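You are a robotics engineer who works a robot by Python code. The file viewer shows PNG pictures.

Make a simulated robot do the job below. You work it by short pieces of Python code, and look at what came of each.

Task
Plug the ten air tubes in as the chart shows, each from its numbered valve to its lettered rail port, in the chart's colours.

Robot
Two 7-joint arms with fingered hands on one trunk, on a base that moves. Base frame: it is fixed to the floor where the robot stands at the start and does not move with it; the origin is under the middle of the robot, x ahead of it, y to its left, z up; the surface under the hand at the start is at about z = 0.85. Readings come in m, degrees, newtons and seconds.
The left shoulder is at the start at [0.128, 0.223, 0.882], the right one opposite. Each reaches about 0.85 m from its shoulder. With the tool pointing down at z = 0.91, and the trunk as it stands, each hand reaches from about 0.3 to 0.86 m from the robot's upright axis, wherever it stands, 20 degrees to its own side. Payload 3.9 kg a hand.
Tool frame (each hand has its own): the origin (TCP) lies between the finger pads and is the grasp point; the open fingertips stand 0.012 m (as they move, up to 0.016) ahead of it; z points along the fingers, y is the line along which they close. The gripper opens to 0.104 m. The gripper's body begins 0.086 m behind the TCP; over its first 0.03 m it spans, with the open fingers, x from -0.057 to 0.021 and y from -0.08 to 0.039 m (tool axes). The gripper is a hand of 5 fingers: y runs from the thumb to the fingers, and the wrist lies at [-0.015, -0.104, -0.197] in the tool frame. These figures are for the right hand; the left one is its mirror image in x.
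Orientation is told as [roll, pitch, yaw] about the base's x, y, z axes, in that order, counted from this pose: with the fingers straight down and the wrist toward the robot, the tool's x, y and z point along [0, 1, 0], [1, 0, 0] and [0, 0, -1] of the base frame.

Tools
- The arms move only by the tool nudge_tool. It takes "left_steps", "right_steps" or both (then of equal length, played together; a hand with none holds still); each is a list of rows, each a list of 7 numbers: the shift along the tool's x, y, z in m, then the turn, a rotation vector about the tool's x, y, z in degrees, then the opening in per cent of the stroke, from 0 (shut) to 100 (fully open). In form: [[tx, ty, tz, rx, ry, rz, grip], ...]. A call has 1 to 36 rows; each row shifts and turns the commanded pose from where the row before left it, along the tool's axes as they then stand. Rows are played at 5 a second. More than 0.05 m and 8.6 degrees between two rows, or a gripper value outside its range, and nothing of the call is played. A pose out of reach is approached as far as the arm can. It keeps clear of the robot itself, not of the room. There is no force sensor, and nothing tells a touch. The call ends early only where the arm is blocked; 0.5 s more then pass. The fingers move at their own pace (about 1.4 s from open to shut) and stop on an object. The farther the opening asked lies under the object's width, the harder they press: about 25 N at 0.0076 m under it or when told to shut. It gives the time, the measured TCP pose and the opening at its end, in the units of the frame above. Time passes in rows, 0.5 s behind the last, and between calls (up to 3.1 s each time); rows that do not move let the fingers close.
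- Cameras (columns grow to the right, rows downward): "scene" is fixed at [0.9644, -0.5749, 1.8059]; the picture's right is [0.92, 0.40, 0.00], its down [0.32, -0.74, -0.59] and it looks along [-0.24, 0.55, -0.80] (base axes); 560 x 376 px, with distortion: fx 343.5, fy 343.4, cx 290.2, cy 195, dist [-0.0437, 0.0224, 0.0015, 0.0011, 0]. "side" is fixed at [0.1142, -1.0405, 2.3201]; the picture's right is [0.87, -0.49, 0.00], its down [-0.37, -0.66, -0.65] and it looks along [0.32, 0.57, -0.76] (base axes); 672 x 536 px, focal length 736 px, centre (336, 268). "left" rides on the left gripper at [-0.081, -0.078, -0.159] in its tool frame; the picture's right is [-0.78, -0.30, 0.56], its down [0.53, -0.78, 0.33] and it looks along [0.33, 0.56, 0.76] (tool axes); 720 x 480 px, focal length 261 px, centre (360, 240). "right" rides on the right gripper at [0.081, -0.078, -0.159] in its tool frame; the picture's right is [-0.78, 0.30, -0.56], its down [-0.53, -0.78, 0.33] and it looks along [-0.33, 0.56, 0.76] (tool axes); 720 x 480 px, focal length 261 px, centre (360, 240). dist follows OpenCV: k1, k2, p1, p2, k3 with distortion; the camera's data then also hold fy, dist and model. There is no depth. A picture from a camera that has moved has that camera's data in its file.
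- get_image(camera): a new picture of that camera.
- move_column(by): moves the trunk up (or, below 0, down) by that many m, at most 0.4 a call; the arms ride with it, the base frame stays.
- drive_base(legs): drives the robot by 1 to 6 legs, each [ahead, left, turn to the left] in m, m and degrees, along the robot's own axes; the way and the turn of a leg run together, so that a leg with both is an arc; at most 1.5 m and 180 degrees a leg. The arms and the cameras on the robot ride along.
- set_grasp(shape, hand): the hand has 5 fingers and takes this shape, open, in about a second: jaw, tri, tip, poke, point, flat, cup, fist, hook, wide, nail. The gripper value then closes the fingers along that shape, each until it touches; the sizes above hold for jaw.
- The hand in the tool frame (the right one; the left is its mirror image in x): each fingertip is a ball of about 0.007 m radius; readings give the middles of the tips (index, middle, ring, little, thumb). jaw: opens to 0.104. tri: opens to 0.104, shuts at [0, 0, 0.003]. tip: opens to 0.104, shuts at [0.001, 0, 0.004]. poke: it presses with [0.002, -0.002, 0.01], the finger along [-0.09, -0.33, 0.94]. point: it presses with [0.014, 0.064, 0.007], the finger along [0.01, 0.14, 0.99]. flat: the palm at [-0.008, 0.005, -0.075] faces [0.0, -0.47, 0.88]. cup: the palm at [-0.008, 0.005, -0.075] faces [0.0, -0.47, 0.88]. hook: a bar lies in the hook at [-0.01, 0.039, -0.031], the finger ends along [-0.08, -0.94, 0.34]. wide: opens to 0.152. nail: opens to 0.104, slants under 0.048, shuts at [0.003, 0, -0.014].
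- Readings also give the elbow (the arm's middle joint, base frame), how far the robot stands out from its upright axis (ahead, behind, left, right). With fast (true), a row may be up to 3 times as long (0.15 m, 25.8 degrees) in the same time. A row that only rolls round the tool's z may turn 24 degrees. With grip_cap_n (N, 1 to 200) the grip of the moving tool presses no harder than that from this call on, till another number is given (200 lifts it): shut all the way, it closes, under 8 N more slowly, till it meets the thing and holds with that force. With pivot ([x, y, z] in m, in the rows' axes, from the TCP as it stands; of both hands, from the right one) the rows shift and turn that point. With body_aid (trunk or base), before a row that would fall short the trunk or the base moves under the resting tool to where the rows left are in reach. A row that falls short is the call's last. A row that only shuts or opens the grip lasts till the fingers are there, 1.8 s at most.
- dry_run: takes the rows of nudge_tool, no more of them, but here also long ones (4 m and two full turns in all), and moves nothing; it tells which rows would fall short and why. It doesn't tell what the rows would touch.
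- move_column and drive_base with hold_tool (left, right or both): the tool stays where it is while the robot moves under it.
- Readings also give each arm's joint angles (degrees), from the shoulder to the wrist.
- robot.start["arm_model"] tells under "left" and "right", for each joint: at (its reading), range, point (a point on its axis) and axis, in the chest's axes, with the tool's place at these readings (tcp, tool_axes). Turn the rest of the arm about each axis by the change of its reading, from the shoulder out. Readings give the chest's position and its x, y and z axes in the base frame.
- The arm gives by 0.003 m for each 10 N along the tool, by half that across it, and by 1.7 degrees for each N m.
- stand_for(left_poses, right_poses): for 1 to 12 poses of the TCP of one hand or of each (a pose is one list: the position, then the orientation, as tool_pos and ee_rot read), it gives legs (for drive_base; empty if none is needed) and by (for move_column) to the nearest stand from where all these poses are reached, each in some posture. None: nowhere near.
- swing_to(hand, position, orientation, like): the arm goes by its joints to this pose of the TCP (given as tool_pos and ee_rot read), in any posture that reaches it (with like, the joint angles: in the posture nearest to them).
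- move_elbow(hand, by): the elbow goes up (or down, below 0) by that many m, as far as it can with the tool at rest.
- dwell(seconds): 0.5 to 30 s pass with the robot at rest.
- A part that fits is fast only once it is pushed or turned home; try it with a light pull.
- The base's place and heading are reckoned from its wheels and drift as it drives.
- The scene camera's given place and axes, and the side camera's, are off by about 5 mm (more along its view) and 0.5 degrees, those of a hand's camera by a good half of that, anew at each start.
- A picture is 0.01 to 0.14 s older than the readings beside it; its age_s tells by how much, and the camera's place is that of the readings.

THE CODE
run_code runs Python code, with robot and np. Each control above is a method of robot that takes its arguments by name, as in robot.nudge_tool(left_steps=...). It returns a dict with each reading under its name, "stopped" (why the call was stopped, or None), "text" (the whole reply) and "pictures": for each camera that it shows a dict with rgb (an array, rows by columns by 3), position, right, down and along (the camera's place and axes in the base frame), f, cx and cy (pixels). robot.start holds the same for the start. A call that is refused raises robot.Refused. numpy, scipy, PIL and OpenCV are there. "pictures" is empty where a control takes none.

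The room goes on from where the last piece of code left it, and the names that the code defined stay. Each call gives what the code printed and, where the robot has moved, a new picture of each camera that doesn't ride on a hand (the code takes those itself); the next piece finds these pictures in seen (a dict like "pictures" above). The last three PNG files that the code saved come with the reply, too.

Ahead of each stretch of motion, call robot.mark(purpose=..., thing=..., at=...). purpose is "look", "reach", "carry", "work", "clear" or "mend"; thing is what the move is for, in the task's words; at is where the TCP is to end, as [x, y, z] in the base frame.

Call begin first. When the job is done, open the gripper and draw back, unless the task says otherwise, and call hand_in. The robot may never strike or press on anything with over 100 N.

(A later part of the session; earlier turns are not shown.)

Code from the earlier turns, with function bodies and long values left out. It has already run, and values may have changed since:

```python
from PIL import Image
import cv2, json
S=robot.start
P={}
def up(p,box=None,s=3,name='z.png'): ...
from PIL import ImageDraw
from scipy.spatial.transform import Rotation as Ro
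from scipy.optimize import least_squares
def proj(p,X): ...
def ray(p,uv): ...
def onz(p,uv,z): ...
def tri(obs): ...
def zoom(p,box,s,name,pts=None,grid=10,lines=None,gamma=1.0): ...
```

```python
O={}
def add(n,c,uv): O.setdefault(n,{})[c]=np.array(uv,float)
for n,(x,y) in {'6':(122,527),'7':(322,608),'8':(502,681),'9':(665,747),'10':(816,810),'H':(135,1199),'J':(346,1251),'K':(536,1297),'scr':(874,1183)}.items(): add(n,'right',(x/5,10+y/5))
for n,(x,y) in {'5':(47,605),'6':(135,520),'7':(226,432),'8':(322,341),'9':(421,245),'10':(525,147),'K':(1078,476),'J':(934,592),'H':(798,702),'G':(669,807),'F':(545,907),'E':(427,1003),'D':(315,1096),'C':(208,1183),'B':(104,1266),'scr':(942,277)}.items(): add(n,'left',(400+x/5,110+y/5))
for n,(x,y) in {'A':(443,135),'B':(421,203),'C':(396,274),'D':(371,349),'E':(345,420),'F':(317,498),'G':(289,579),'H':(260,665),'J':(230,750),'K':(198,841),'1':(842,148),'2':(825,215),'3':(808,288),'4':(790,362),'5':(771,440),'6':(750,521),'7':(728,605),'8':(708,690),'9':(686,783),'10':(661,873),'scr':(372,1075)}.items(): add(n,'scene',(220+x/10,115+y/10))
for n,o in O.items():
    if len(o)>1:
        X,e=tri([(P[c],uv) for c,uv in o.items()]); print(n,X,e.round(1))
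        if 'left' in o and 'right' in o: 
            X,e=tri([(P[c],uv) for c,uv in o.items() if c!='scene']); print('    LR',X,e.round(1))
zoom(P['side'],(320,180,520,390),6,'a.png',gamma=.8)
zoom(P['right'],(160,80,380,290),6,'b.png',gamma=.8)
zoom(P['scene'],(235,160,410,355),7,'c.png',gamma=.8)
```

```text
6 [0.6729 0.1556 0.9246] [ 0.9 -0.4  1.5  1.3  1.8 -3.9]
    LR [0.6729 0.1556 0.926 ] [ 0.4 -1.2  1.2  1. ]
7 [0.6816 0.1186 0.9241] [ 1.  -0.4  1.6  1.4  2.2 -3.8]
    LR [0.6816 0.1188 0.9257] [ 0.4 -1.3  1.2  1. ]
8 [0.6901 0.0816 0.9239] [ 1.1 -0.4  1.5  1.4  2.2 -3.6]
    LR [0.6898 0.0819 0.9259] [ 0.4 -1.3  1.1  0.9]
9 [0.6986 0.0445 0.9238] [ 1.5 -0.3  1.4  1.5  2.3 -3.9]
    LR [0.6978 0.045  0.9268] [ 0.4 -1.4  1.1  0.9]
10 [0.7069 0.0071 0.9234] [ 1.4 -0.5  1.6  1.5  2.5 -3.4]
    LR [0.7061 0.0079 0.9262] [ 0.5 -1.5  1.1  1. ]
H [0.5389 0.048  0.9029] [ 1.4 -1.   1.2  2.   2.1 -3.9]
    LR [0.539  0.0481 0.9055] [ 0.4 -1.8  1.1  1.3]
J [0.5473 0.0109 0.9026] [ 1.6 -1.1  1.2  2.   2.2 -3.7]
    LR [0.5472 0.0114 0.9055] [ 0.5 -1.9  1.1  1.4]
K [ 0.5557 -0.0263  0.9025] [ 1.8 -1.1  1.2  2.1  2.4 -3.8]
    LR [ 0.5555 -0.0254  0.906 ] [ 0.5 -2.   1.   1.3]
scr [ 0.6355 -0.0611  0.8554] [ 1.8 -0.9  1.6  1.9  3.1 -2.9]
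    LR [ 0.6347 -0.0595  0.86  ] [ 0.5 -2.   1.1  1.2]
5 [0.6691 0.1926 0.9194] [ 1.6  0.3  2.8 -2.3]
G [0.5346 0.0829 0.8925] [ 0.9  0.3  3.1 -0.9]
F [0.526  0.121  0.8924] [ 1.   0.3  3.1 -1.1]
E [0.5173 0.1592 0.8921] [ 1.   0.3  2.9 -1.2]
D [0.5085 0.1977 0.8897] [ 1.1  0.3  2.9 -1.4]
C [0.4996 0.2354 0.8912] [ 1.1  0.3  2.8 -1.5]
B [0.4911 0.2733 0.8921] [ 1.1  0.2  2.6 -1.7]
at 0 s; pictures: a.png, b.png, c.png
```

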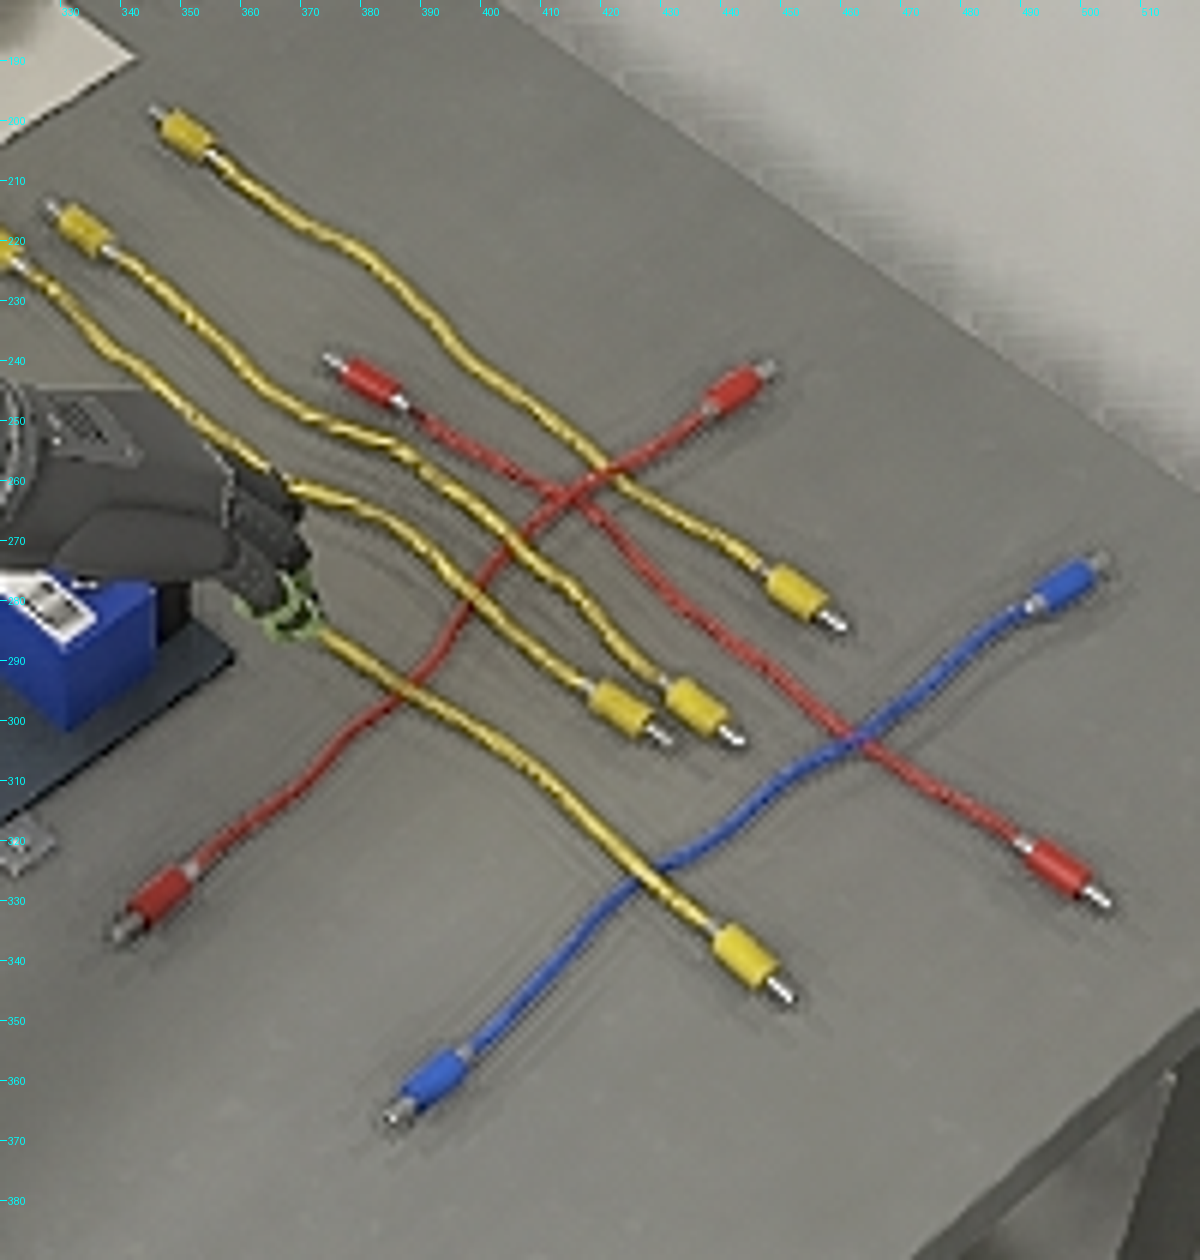

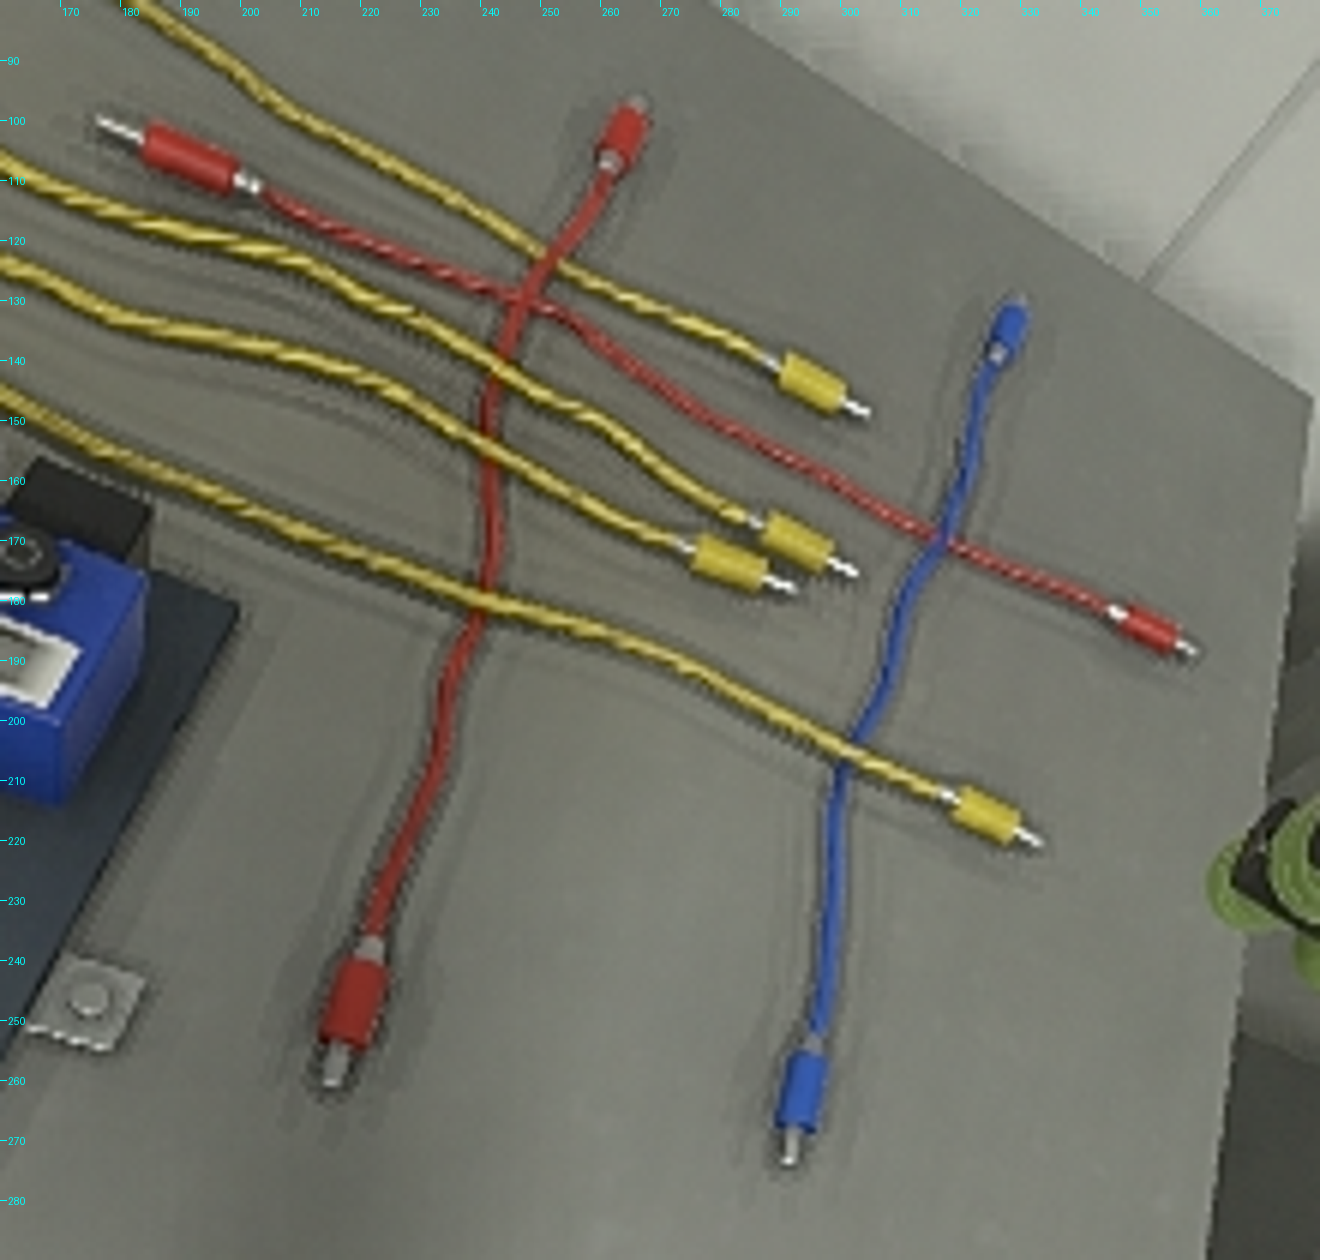

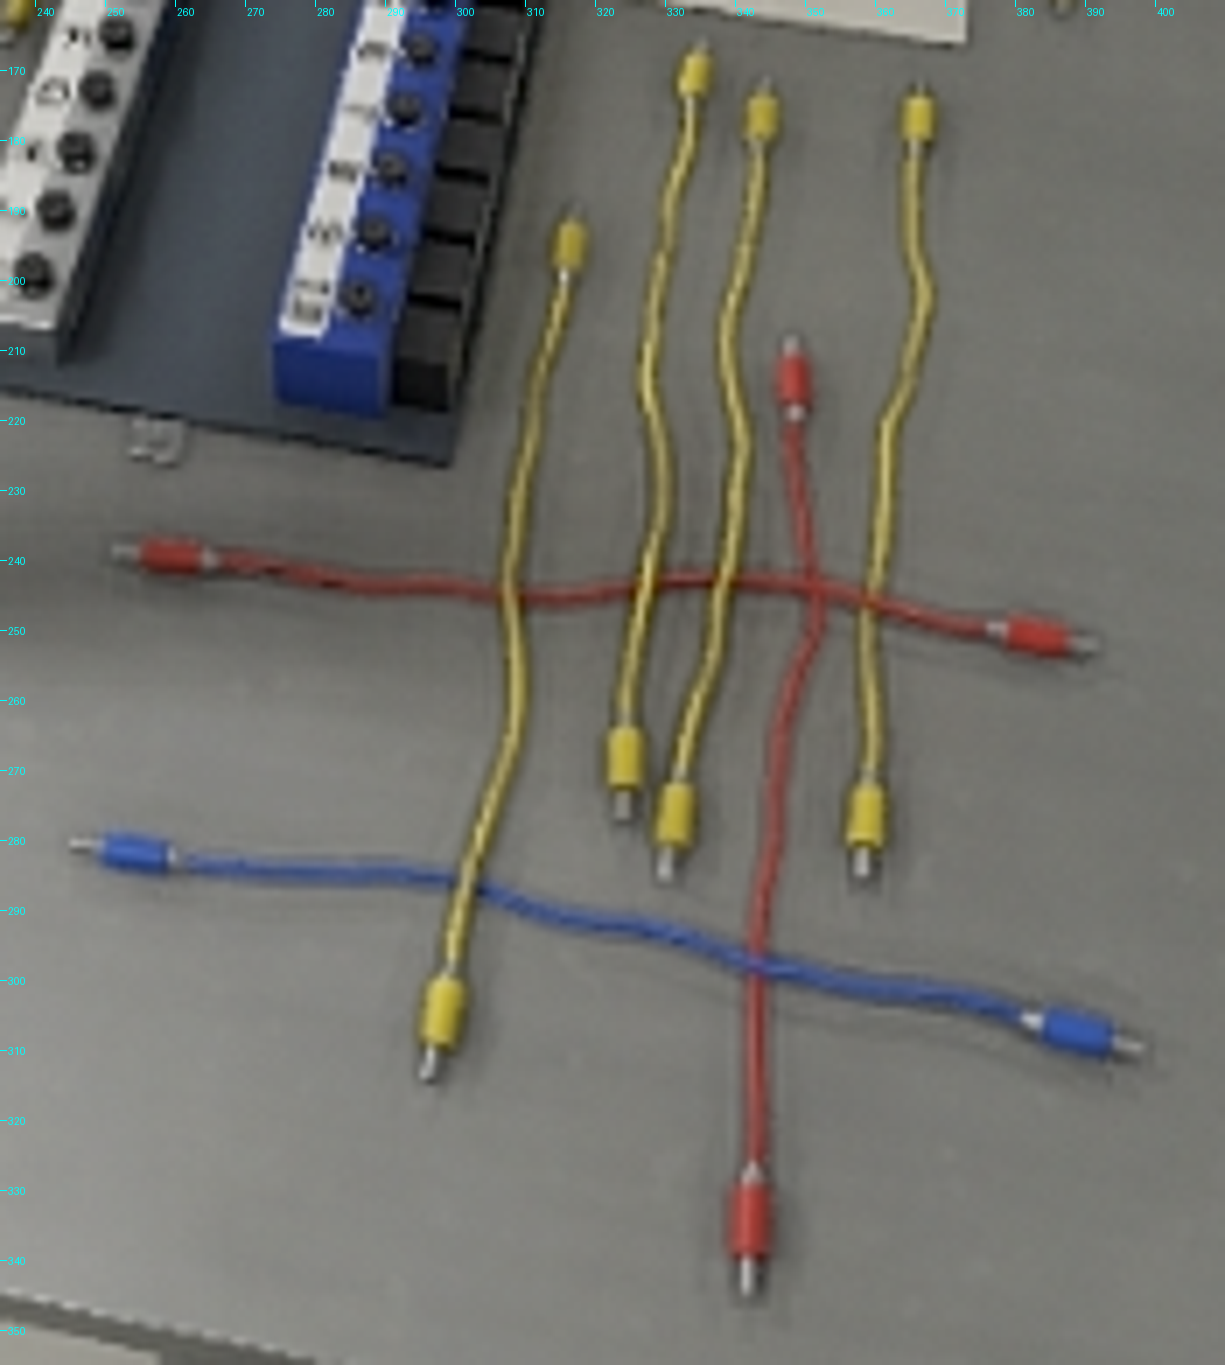

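```python
from scipy import ndimage as ndi
def cscore(rgb,col):
    a=rgb.astype(float); r,g,b=a[...,0],a[...,1],a[...,2]
    if col=='Y': return (np.minimum(r,g)-b)/(a.max(2)+10)
    if col=='R': return (r-np.maximum(g,b))/(a.max(2)+10)
    if col=='B': return (b-np.maximum(r,g))/(a.max(2)+10)
# rough sleeve centres in the scene picture
sc={'Y1a':(316.3,195),'Y1b':(298.3,304.5),'Y2a':(334.3,170.5),'Y2b':(324.2,268.3),'Y3a':(343.8,176.5),'Y3b':(331.4,276),'Y4a':(366,176.5),'Y4b':(358.7,276.4),
'R1a':(259.4,239.3),'R1b':(382.5,251),'R2a':(348.3,213.7),'R2b':(342,334),'B1a':(253.4,281.7),'B1b':(388.8,307.4),'B2a':(223,195),'B2b':(181.3,303.5),'Y5a':(263.3,97.5),'Y5b':(237.8,161),'Y6a':(389.4,93.7),'Y6b':(386.9,156.3)}
X0={n:onz(P['scene'],uv,0.862) for n,uv in sc.items()}
def sleeve_centroid(p,col,uv,rad):
    s=4; u,v=uv; x0=int(u-rad*2);y0=int(v-rad*2);x1=int(u+rad*2)+1;y1=int(v+rad*2)+1
    H,W=p['rgb'].shape[:2]
    if u<3 or v<3 or u>W-3 or v>H-3: return None
    x0=max(x0,0);y0=max(y0,0)
    c=cv2.resize(cscore(p['rgb'][y0:y1,x0:x1],col),None,fx=s,fy=s,interpolation=cv2.INTER_CUBIC)
    if c.max()<0.35: return None
    m=c>0.55*np.percentile(c,99)
    dt=ndi.distance_transform_edt(m)
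    yy,xx=np.mgrid[:m.shape[0],:m.shape[1]]
    w=np.exp(-(((xx+.5)/s+x0-u)**2+((yy+.5)/s+y0-v)**2)/(2*(rad*1.2)**2))
    i=np.unravel_index(np.argmax(dt*w),dt.shape); r=dt[i]*0.72
    core=dt>=r; lab,n=ndi.label(core); core=lab==lab[i]
    mm=ndi.distance_transform_edt(~core)<=r*1.25; mm&=m
    return np.array([(xx[mm].mean()+.5)/s+x0,(yy[mm].mean()+.5)/s+y0])
for n,X in X0.items():
    for c in P:
        uv=proj(P[c],X)[0]; d=np.linalg.norm(X-P[c]['position']); rad=max(5,P[c]['f']*0.02/d)
        q=sleeve_centroid(P[c],n[0],uv,rad)
        if q is not None: add(n,c,q)
    print(n,X,{c:(O[n][c]-proj(P[c],X)[0]).round(1).tolist() for c in O.get(n,{})})
zoom(P['side'],(120,140,520,460),3.4,'a.png',pts=[o['side'] for o in O.values() if 'side' in o])
zoom(P['right'],(0,0,400,400),3.4,'b.png',pts=[o['right'] for o in O.values() if 'right' in o])
zoom(P['left'],(320,0,720,400),3.4,'c.png',pts=[o['left'] for o in O.values() if 'left' in o])
```

```text
Y1a [0.7693 0.1003 0.862 ] {'scene': [-0.0, 0.1], 'side': [5.9, -11.1], 'left': [-7.6, 4.5], 'right': [-8.7, -4.0]}
Y1b [ 0.8579 -0.2726  0.862 ] {'scene': [0.1, 0.2], 'side': [-2.0, 0.2], 'right': [-5.4, -2.2]}
Y2a [0.7898 0.229  0.862 ] {'scene': [-0.2, 0.5], 'side': [-2.2, 0.1], 'left': [-6.7, 4.0], 'right': [-8.1, -4.0]}
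Y2b [ 0.8866 -0.1423  0.862 ] {'scene': [0.2, 0.1], 'side': [-1.9, 0.1], 'left': [-9.9, -0.7], 'right': [-6.2, -3.2]}
Y3a [0.83   0.2159 0.862 ] {'scene': [0.2, 0.4], 'side': [-2.1, 0.1], 'left': [-6.5, 4.2], 'right': [-7.8, -4.0]}
Y3b [ 0.9142 -0.1568  0.862 ] {'scene': [0.1, 0.4], 'side': [-1.9, 0.3], 'left': [-7.8, 7.6], 'right': [-6.4, -2.5]}
Y4a [0.9028 0.2475 0.862 ] {'scene': [0.2, 0.4], 'side': [-1.7, 0.1], 'left': [-6.1, 3.7], 'right': [-6.9, -4.1]}
Y4b [ 0.9877 -0.1264  0.862 ] {'scene': [0.2, 0.3], 'side': [-2.0, 0.1], 'left': [-8.3, 4.9], 'right': [-5.8, -2.8]}
R1a [ 0.6675 -0.1311  0.862 ] {'scene': [0.1, 0.3], 'side': [-1.5, -0.3], 'left': [-12.8, 7.7], 'right': [-8.9, -4.0]}
R1b [ 1.0309 -0.0183  0.862 ] {'scene': [0.6, 0.1], 'side': [-1.4, -0.7], 'left': [-9.9, 5.3], 'right': [-6.2, -5.2]}
R2a [0.893  0.0706 0.862 ] {'scene': [0.1, 0.8], 'side': [-1.3, 0.4], 'left': [-6.7, 3.3], 'right': [-6.8, -3.5]}
R2b [ 0.9942 -0.2997  0.862 ] {'scene': [0.3, 0.5], 'side': [-1.7, 0.2], 'right': [-4.4, -2.0]}
B1a [ 0.7135 -0.2628  0.862 ] {'scene': [0.9, 0.3], 'side': [-0.7, -1.2], 'left': [-12.7, 8.8], 'right': [-7.0, -4.6]}
B1b [ 1.0908 -0.1812  0.862 ] {'scene': [0.0, 0.2], 'side': [-1.7, -0.1], 'left': [-9.6, 6.1], 'right': [-5.0, -3.6]}
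B2a [ 0.4763 -0.0265  0.862 ] {'scene': [0.4, 0.1], 'left': [-15.1, 2.8], 'right': [-11.0, -4.1]}
B2b [ 0.558  -0.4007  0.862 ] {'scene': [0.5, 0.2], 'side': [-1.9, -0.6], 'right': [-11.4, -6.1]}
Y5a [0.3704 0.5024 0.862 ] {'scene': [0.6, -0.2], 'side': [-3.9, -1.1]}
Y5b [0.4477 0.1313 0.862 ] {'scene': [0.4, -0.3], 'side': [-2.8, -0.3], 'left': [-13.6, 4.2]}
Y6a [0.8677 0.7486 0.862 ] {'scene': [-0.0, 0.3], 'side': [-10.6, -7.0]}
Y6b [0.9477 0.374  0.862 ] {'scene': [0.1, -0.2], 'side': [-2.6, -0.5]}
at 0 s; pictures: a.png, b.png, c.png
```

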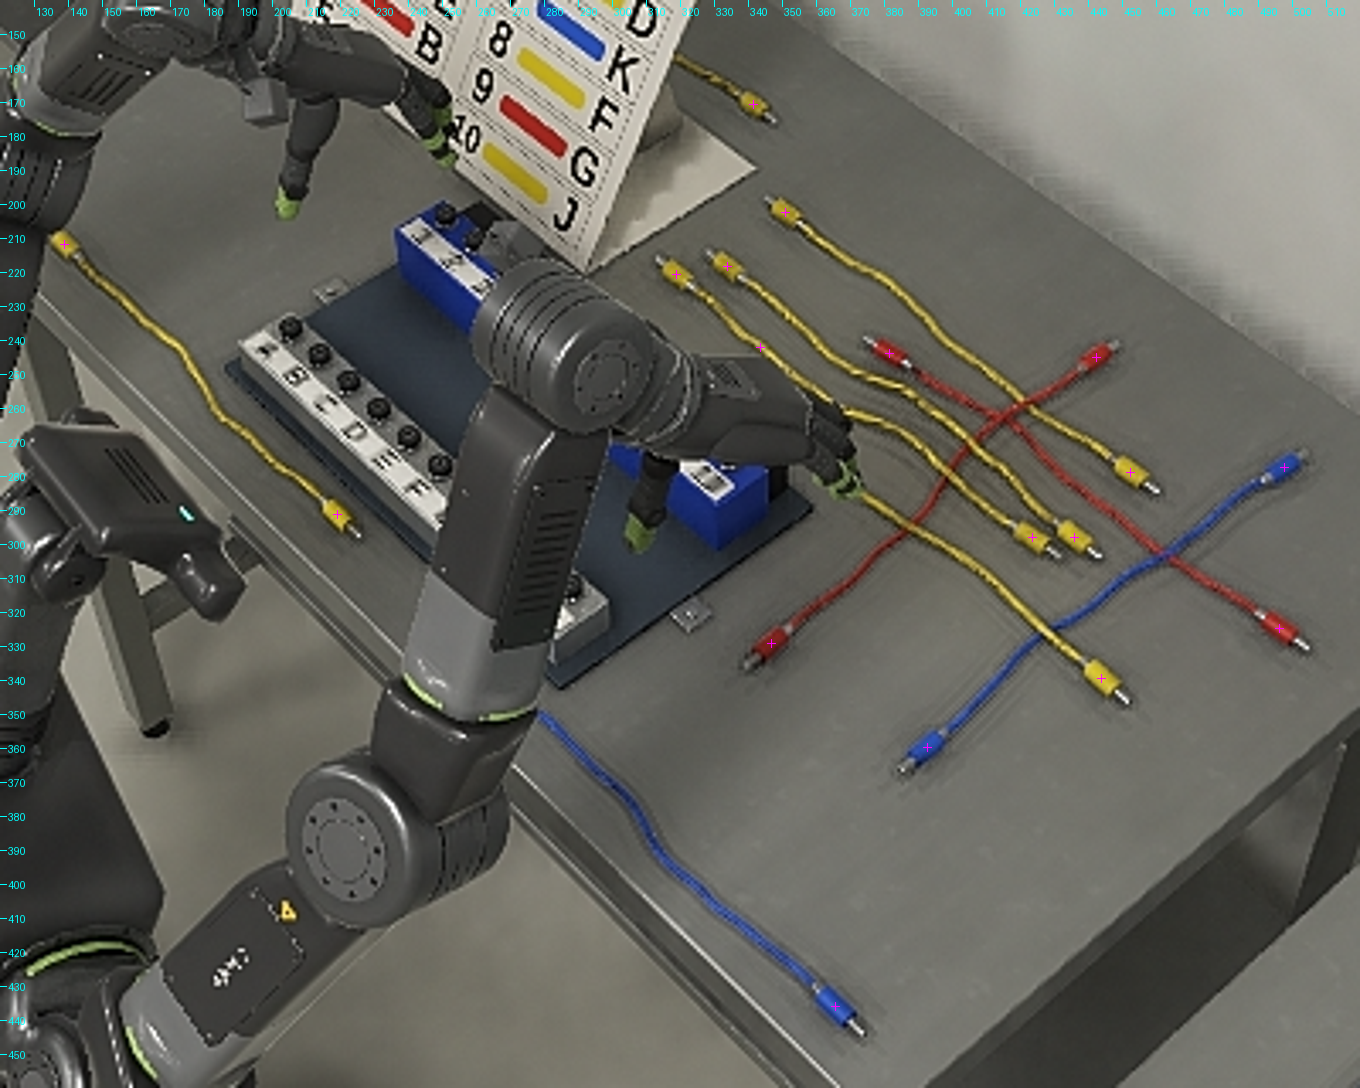

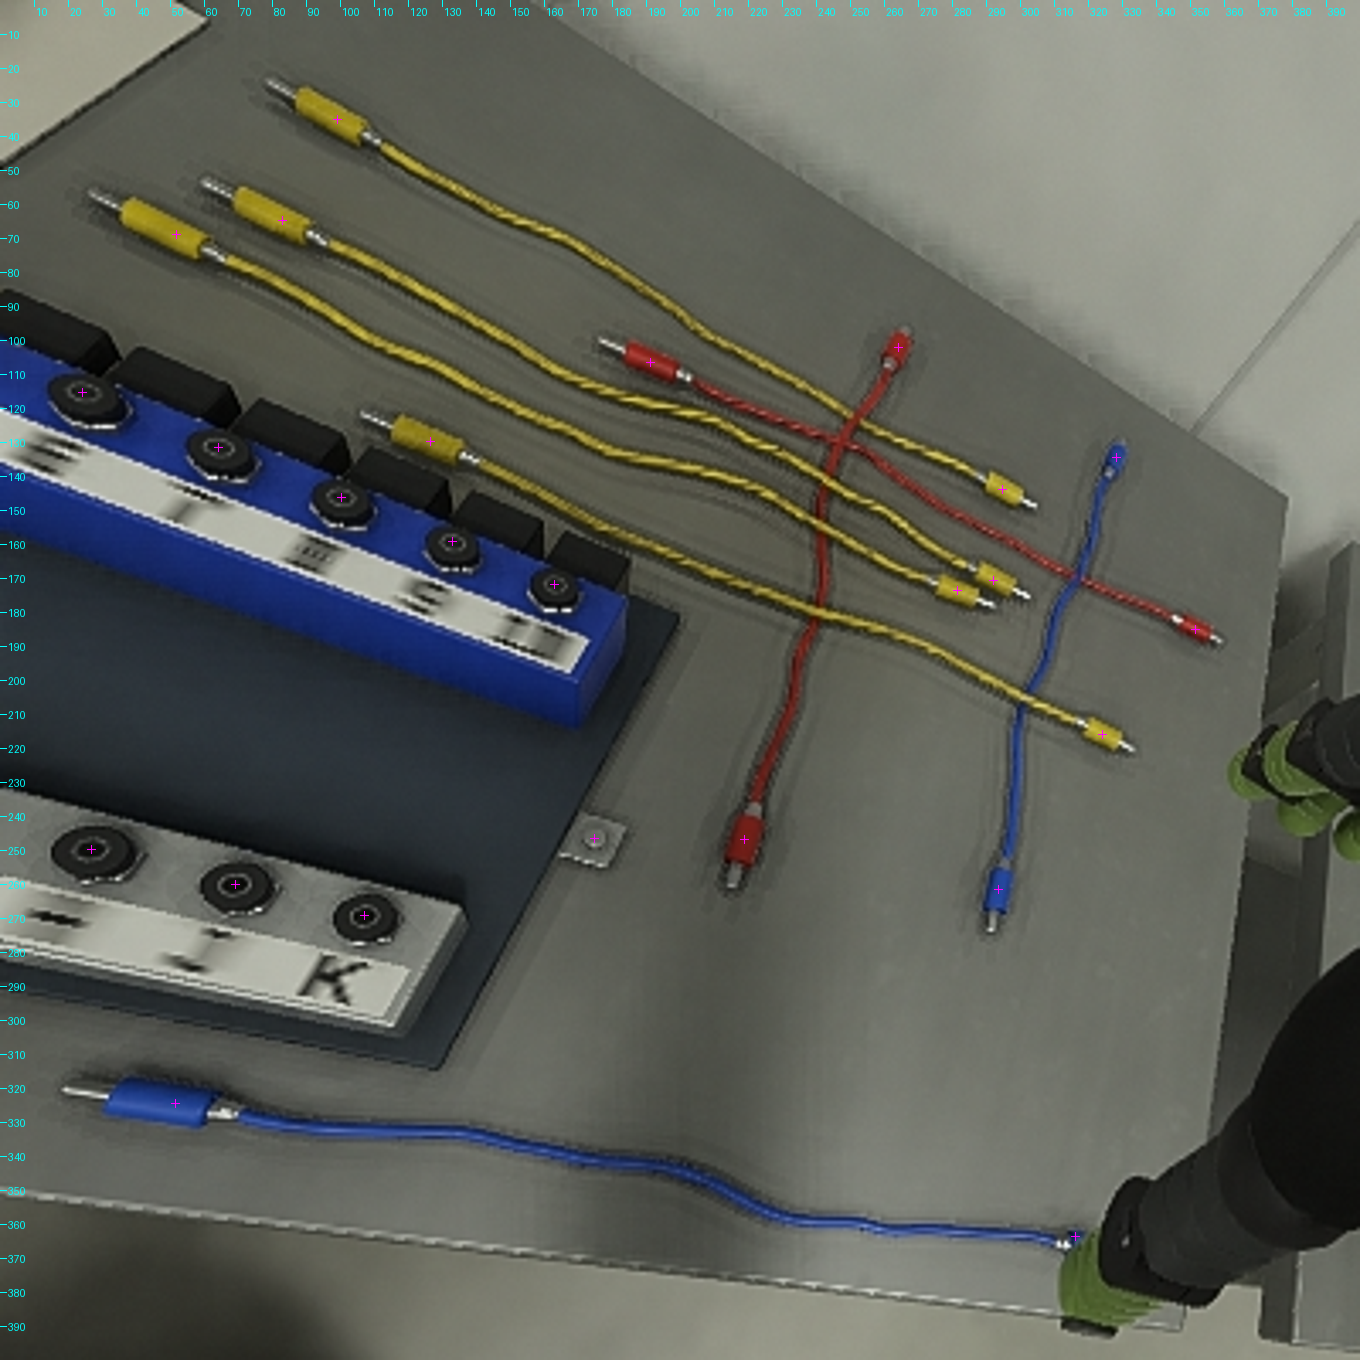

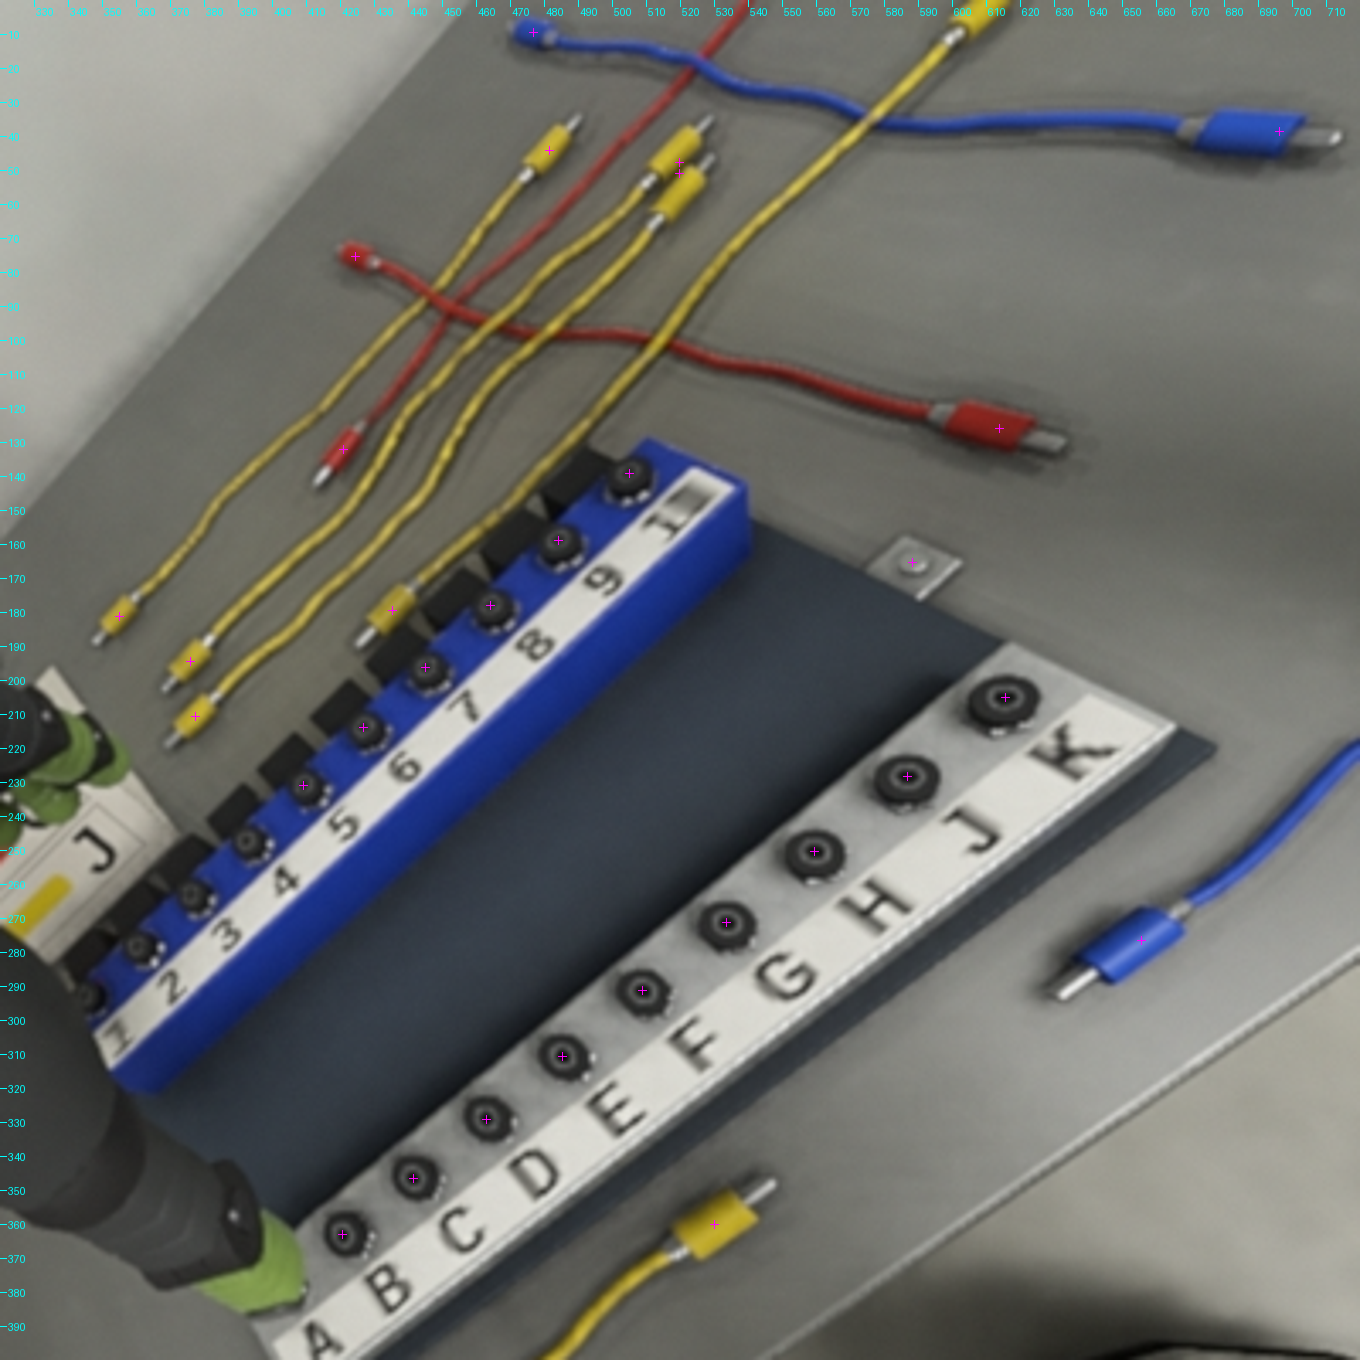

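```python
for n,c in [('Y1a','side'),('Y6a','side'),('B2b','right'),('Y2b','left'),('Y3b','left')]: O[n].pop(c)
for n,(x,y) in {'A':(290,326),'B':(319,352),'C':(349,379),'D':(378,407),'E':(409,435),'F':(440,464),'1':(445,213)}.items(): add(n,'side',(120+x/3.4,140+y/3.4))
for n,(x,y) in {'4':(246,841),'3':(191,894),'2':(137,945)}.items(): add(n,'left',(320+x/3.4,y/3.4))
add('scr','side',(120+689/3.4,140+614/3.4))
add('Y2b','left',(320+684/3.4,191/3.4)); add('Y3b','left',(320+675/3.4,150/3.4))
add('B1a','left',(320+1250/3.4,133/3.4)); add('R1a','left',(320+990/3.4,426/3.4)); add('B2a','left',(320+1131/3.4,945/3.4)); add('Y5b','left',(320+716/3.4,1222/3.4))
add('B2a','right',(160/3.4,1102/3.4)); add('Y2a','right',(163/3.4,228/3.4)); add('Y3a','right',(272/3.4,216/3.4)); add('Y4a','right',(332/3.4,118/3.4)); add('Y1a','right',(427/3.4,438/3.4))
VAL=[str(i) for i in range(1,11)]; RAIL=list('ABCDEFGHJK')
def adj(p,d):
    # d: 3 shift + 3 rotvec in the camera's own axes
    q=dict(p); M=np.stack([p['right'],p['down'],p['along']],1)
    u,_,vt=np.linalg.svd(M); M=u@vt
    q['position']=p['position']+M@d[:3]; M2=M@Ro.from_rotvec(d[3:6]).as_matrix()
    q['right'],q['down'],q['along']=M2.T; return q
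def ports_from(v):
    x,y,th,pitch,zv,dx,dy,zr=v
    a=np.array([np.sin(th),-np.cos(th),0]); b=np.array([np.cos(th),np.sin(th),0]); o=np.array([x,y,0])
    D={}
    for i in range(10):
        D[VAL[i]]=o+a*pitch*(i-4.5)+[0,0,zv]; D[RAIL[i]]=o+a*(pitch*(i-4.5)+dy)+b*dx+[0,0,zr]
    return D
free=[n for n in O if n not in VAL+RAIL]
cams=['scene','side','left','right']
def unpack(v):
    C={c:adj(P[c],v[6*i:6*i+6]) for i,c in enumerate(cams)}
    D=ports_from(v[24:32])
    for i,n in enumerate(free): D[n]=v[33+3*i:36+3*i]
    return C,D
def res(v):
    C,D=unpack(v); r=[]
    for n,o in O.items():
        for c,uv in o.items(): r+=list((proj(C[c],D[n])[0]-uv)/0.4)
    for i,c in enumerate(cams):
        k=1 if i<2 else .55
        r+=list(v[6*i:6*i+3]/(np.array([.004,.004,.008])*k))+list(v[6*i+3:6*i+6]/np.radians(.4*k))
    for n in free:
        if n!='scr': r.append((D[n][2]-v[32])/0.0015)
    return np.array(r)
v0=np.r_[np.zeros(24),[.668,.175,.22,.038,.925,-.155,0,.905],.86,np.concatenate([X0.get(n,[.635,-.06,.857]) for n in free])]
r=least_squares(res,v0,loss='soft_l1',x_scale='jac'); v=r.x; C,D=unpack(v)
print(r.cost,len(r.fun)); print(v[:24].reshape(4,6)*[1000,1000,1000,57.3,57.3,57.3]); print(v[24:33],np.degrees(v[26]))
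for n in D: print(n,D[n],{c:(proj(C[c],D[n])[0]-uv).round(1).tolist() for c,uv in O[n].items()})
for t in ['Y1','Y2','Y3','Y4','Y5','Y6','R1','R2','B1','B2']:
    d=D[t+'b']-D[t+'a']; print(t,np.linalg.norm(d).round(3),np.degrees(np.arctan2(d[1],d[0])).round(1))
CAL={c:v[6*i:6*i+6].copy() for i,c in enumerate(cams)}; PAN=v[24:32].copy()
```

```text
39.51174126953844 290
[[ 7.2176 -3.2957  1.0117  0.3633  0.0493 -0.0164]
 [-1.8929 -0.4587  1.7137  0.253   0.0488 -0.0486]
 [ 0.7046  1.1509  1.1008  0.0406  0.0909  0.2191]
 [ 2.4979  0.2827  1.7098  0.2408 -0.0423  0.0347]]
[ 0.6712  0.1748  0.2184  0.0381  0.9228 -0.1555  0.0003  0.9007  0.8586] 12.51525087866836
1 [0.634  0.3423 0.9228] {'scene': [0.1, -0.3], 'side': [-0.0, -0.0]}
A [0.4822 0.3083 0.9007] {'scene': [0.1, 0.1], 'side': [0.0, 0.1]}
2 [0.6423 0.3051 0.9228] {'scene': [0.1, -0.1], 'left': [0.0, 0.3]}
B [0.4905 0.2711 0.9007] {'left': [0.0, -0.2], 'scene': [-0.1, 0.0], 'side': [-0.1, 0.2]}
3 [0.6505 0.2679 0.9228] {'scene': [0.0, -0.2], 'left': [-0.1, 0.1]}
C [0.4988 0.2339 0.9007] {'left': [-0.2, -0.3], 'scene': [-0.0, -0.1], 'side': [-0.2, 0.2]}
4 [0.6588 0.2306 0.9228] {'scene': [0.0, -0.2], 'left': [0.1, -0.0]}
D [0.507  0.1967 0.9007] {'left': [-0.0, -0.4], 'scene': [-0.0, -0.4], 'side': [0.0, 0.0]}
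5 [0.6671 0.1934 0.9228] {'left': [0.1, -0.0], 'scene': [0.0, -0.2]}
E [0.5153 0.1594 0.9007] {'left': [0.1, 0.0], 'scene': [-0.0, 0.0], 'side': [-0.1, 0.0]}
6 [0.6753 0.1562 0.9228] {'right': [0.3, 0.0], 'left': [0.1, 0.0], 'scene': [0.1, -0.3]}
F [0.5236 0.1222 0.9007] {'left': [0.1, 0.1], 'scene': [0.1, -0.0], 'side': [-0.1, -0.1]}
7 [0.6836 0.1189 0.9228] {'right': [-0.0, 0.0], 'left': [0.2, 0.0], 'scene': [0.3, -0.3]}
G [0.5318 0.085  0.9007] {'left': [-0.0, 0.1], 'scene': [0.0, -0.0]}
8 [0.6919 0.0817 0.9228] {'right': [-0.0, 0.1], 'left': [0.0, -0.1], 'scene': [0.2, -0.1]}
H [0.5401 0.0477 0.9007] {'right': [-0.1, -0.0], 'left': [0.1, 0.1], 'scene': [0.0, -0.3]}
9 [0.7001 0.0445 0.9228] {'right': [0.2, 0.3], 'left': [0.0, 0.1], 'scene': [0.2, -0.4]}
J [0.5483 0.0105 0.9007] {'right': [0.0, -0.1], 'left': [0.1, 0.1], 'scene': [0.0, -0.0]}
10 [0.7084 0.0073 0.9228] {'right': [0.0, -0.1], 'left': [-0.2, -0.1], 'scene': [0.4, 0.0]}
K [ 0.5566 -0.0267  0.9007] {'right': [0.1, -0.0], 'left': [-0.0, 0.1], 'scene': [0.1, -0.1]}
scr [ 0.6357 -0.0609  0.8556] {'right': [-0.2, -0.1], 'left': [0.5, 0.2], 'scene': [0.6, 0.2], 'side': [0.7, -0.7]}
Y1a [0.7718 0.1159 0.8589] {'scene': [-0.1, 0.4], 'left': [-0.5, -0.2], 'right': [-0.2, 0.3]}
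Y1b [ 0.8608 -0.2598  0.8586] {'scene': [-0.3, 0.1], 'side': [0.0, -0.0], 'right': [-0.1, -0.2]}
Y2a [0.792  0.2459 0.8589] {'scene': [-0.1, 0.1], 'side': [0.0, 0.1], 'left': [-0.2, 0.0], 'right': [0.0, 0.0]}
Y2b [ 0.8891 -0.1293  0.8604] {'scene': [-0.6, 0.2], 'side': [-0.0, -0.0], 'right': [0.4, 0.2], 'left': [-0.6, 0.2]}
Y3a [0.8326 0.233  0.8583] {'scene': [-0.4, 0.2], 'side': [0.0, 0.2], 'left': [-0.2, -0.0], 'right': [0.0, -0.1]}
Y3b [ 0.9173 -0.1439  0.8596] {'scene': [-0.3, 0.0], 'side': [0.1, -0.1], 'right': [0.9, -0.3], 'left': [0.1, 0.9]}
Y4a [0.9074 0.2642 0.8579] {'scene': [-0.2, 0.5], 'side': [0.2, 0.3], 'left': [0.1, -0.2], 'right': [-0.2, -0.4]}
Y4b [ 0.9916 -0.1125  0.8589] {'scene': [-0.4, -0.0], 'side': [0.1, 0.1], 'left': [-0.2, 0.1], 'right': [0.2, -0.1]}
R1a [ 0.6705 -0.1159  0.8576] {'scene': [0.3, 0.1], 'side': [-0.4, 0.1], 'left': [-0.0, -0.4], 'right': [-0.2, 0.1]}
R1b [1.0393 0.0003 0.8581] {'scene': [0.8, -0.2], 'side': [-0.0, -0.3], 'left': [0.6, -0.2], 'right': [-0.3, 0.2]}
R2a [0.8969 0.0841 0.859 ] {'scene': [-0.3, 0.2], 'side': [-0.0, 0.1], 'left': [-0.2, 0.1], 'right': [0.1, -0.1]}
R2b [ 0.9987 -0.2874  0.8585] {'scene': [-0.2, 0.0], 'side': [0.1, 0.1], 'right': [-0.1, -0.3]}
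B1a [ 0.7195 -0.2475  0.8575] {'scene': [0.5, -0.0], 'side': [-0.5, 0.2], 'left': [-0.1, -0.3], 'right': [-0.1, 0.1]}
B1b [ 1.0974 -0.1656  0.8579] {'scene': [0.7, -0.2], 'side': [-0.1, -0.2], 'left': [0.2, -0.1], 'right': [-0.2, 0.4]}
B2a [ 0.4779 -0.0113  0.8595] {'scene': [-0.1, 0.3], 'left': [-0.1, -0.0], 'right': [-0.0, 0.1]}
B2b [ 0.5606 -0.3876  0.8586] {'scene': [-0.0, 0.0], 'side': [-0.0, -0.0]}
Y5a [0.3679 0.5293 0.8583] {'scene': [-0.3, 0.2], 'side': [0.0, -0.3]}
Y5b [0.448  0.1477 0.8594] {'scene': [-0.4, 0.8], 'side': [0.4, -0.1], 'left': [-0.1, 0.2]}
Y6a [0.871  0.7761 0.8586] {'scene': [0.0, -0.0]}
Y6b [0.9516 0.3966 0.8586] {'scene': [-0.1, 0.1], 'side': [-0.0, -0.1]}
Y1 0.386 -76.7
Y2 0.388 -75.5
Y3 0.386 -77.3
Y4 0.386 -77.4
Y5 0.39 -78.1
Y6 0.388 -78.0
R1 0.387 17.5
R2 0.385 -74.7
B1 0.387 12.2
B2 0.385 -77.6
at 0 s; pictures: none, as the robot has not moved
```

```python
robot.mark(purpose='reach',thing='air tube plugs (shape the hands for a pinch)',at=[0.5707,-0.2299,1.2013])
r=robot.set_grasp(shape='tip',hand='right'); 
r=robot.set_grasp(shape='tip',hand='left'); print(r['text'])
def pic(c):
    r=robot.get_image(camera=c); p=r['pictures'][c]; return p
Q={c:pic(c) for c in cams}
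zoom(Q['scene'],(110,20,310,240),6,'a.png',gamma=.6)
zoom(Q['side'],(170,120,390,320),6,'b.png',gamma=.6)
zoom(Q['right'],(280,150,560,420),4,'c.png',gamma=.6)
```

```text
t: 1.8
left_tool_pos: [0.5263, 0.2021, 1.1237]
left_ee_rot: [0.0, 0.1, 0.0]
left_opening: 0.1034
left_shape: tip
left_fingertips: [[0.0, 0.0575, 0.0033], [0.0095, -0.0034, -0.0421], [0.0249, -0.008, -0.0491], [0.036, -0.0088, -0.056], [0.0003, -0.0594, 0.0019]]
left_joint angles: [160.2, 33.0, -70.0, 73.9, 90.1, -115.4, 42.2]
left_elbow: [0.3232, 0.3866, 1.0889]
right_tool_pos: [0.5702, -0.23, 1.2014]
right_ee_rot: [0.0, 0.1, 0.1]
right_opening: 0.1039
right_shape: tip
right_fingertips: [[-0.0009, 0.0582, 0.0012], [-0.0094, -0.0037, -0.0471], [-0.0256, -0.0069, -0.0546], [-0.036, -0.0075, -0.0617], [-0.0004, -0.0605, 0.0017]]
right_joint angles: [167.0, 16.0, -69.4, 31.1, -104.1, 115.1, -165.4]
right_elbow: [0.3209, -0.2948, 1.1387]
trunk travel left (down, up): [-0.04, 0.352]
robot x, y, heading: [-0.0009, 0.003, 0.0]
stands out: [0.638, 0.459, 0.463, 0.365]
chest position: [0.0954, 0.0002, 0.8981]
chest axes: [[0.9056, -0.0001, -0.4242], [0.0, 1.0, -0.0002], [0.4242, 0.0002, 0.9056]]
at 2 s; pictures: scene, side, a.png, b.png, c.png
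```

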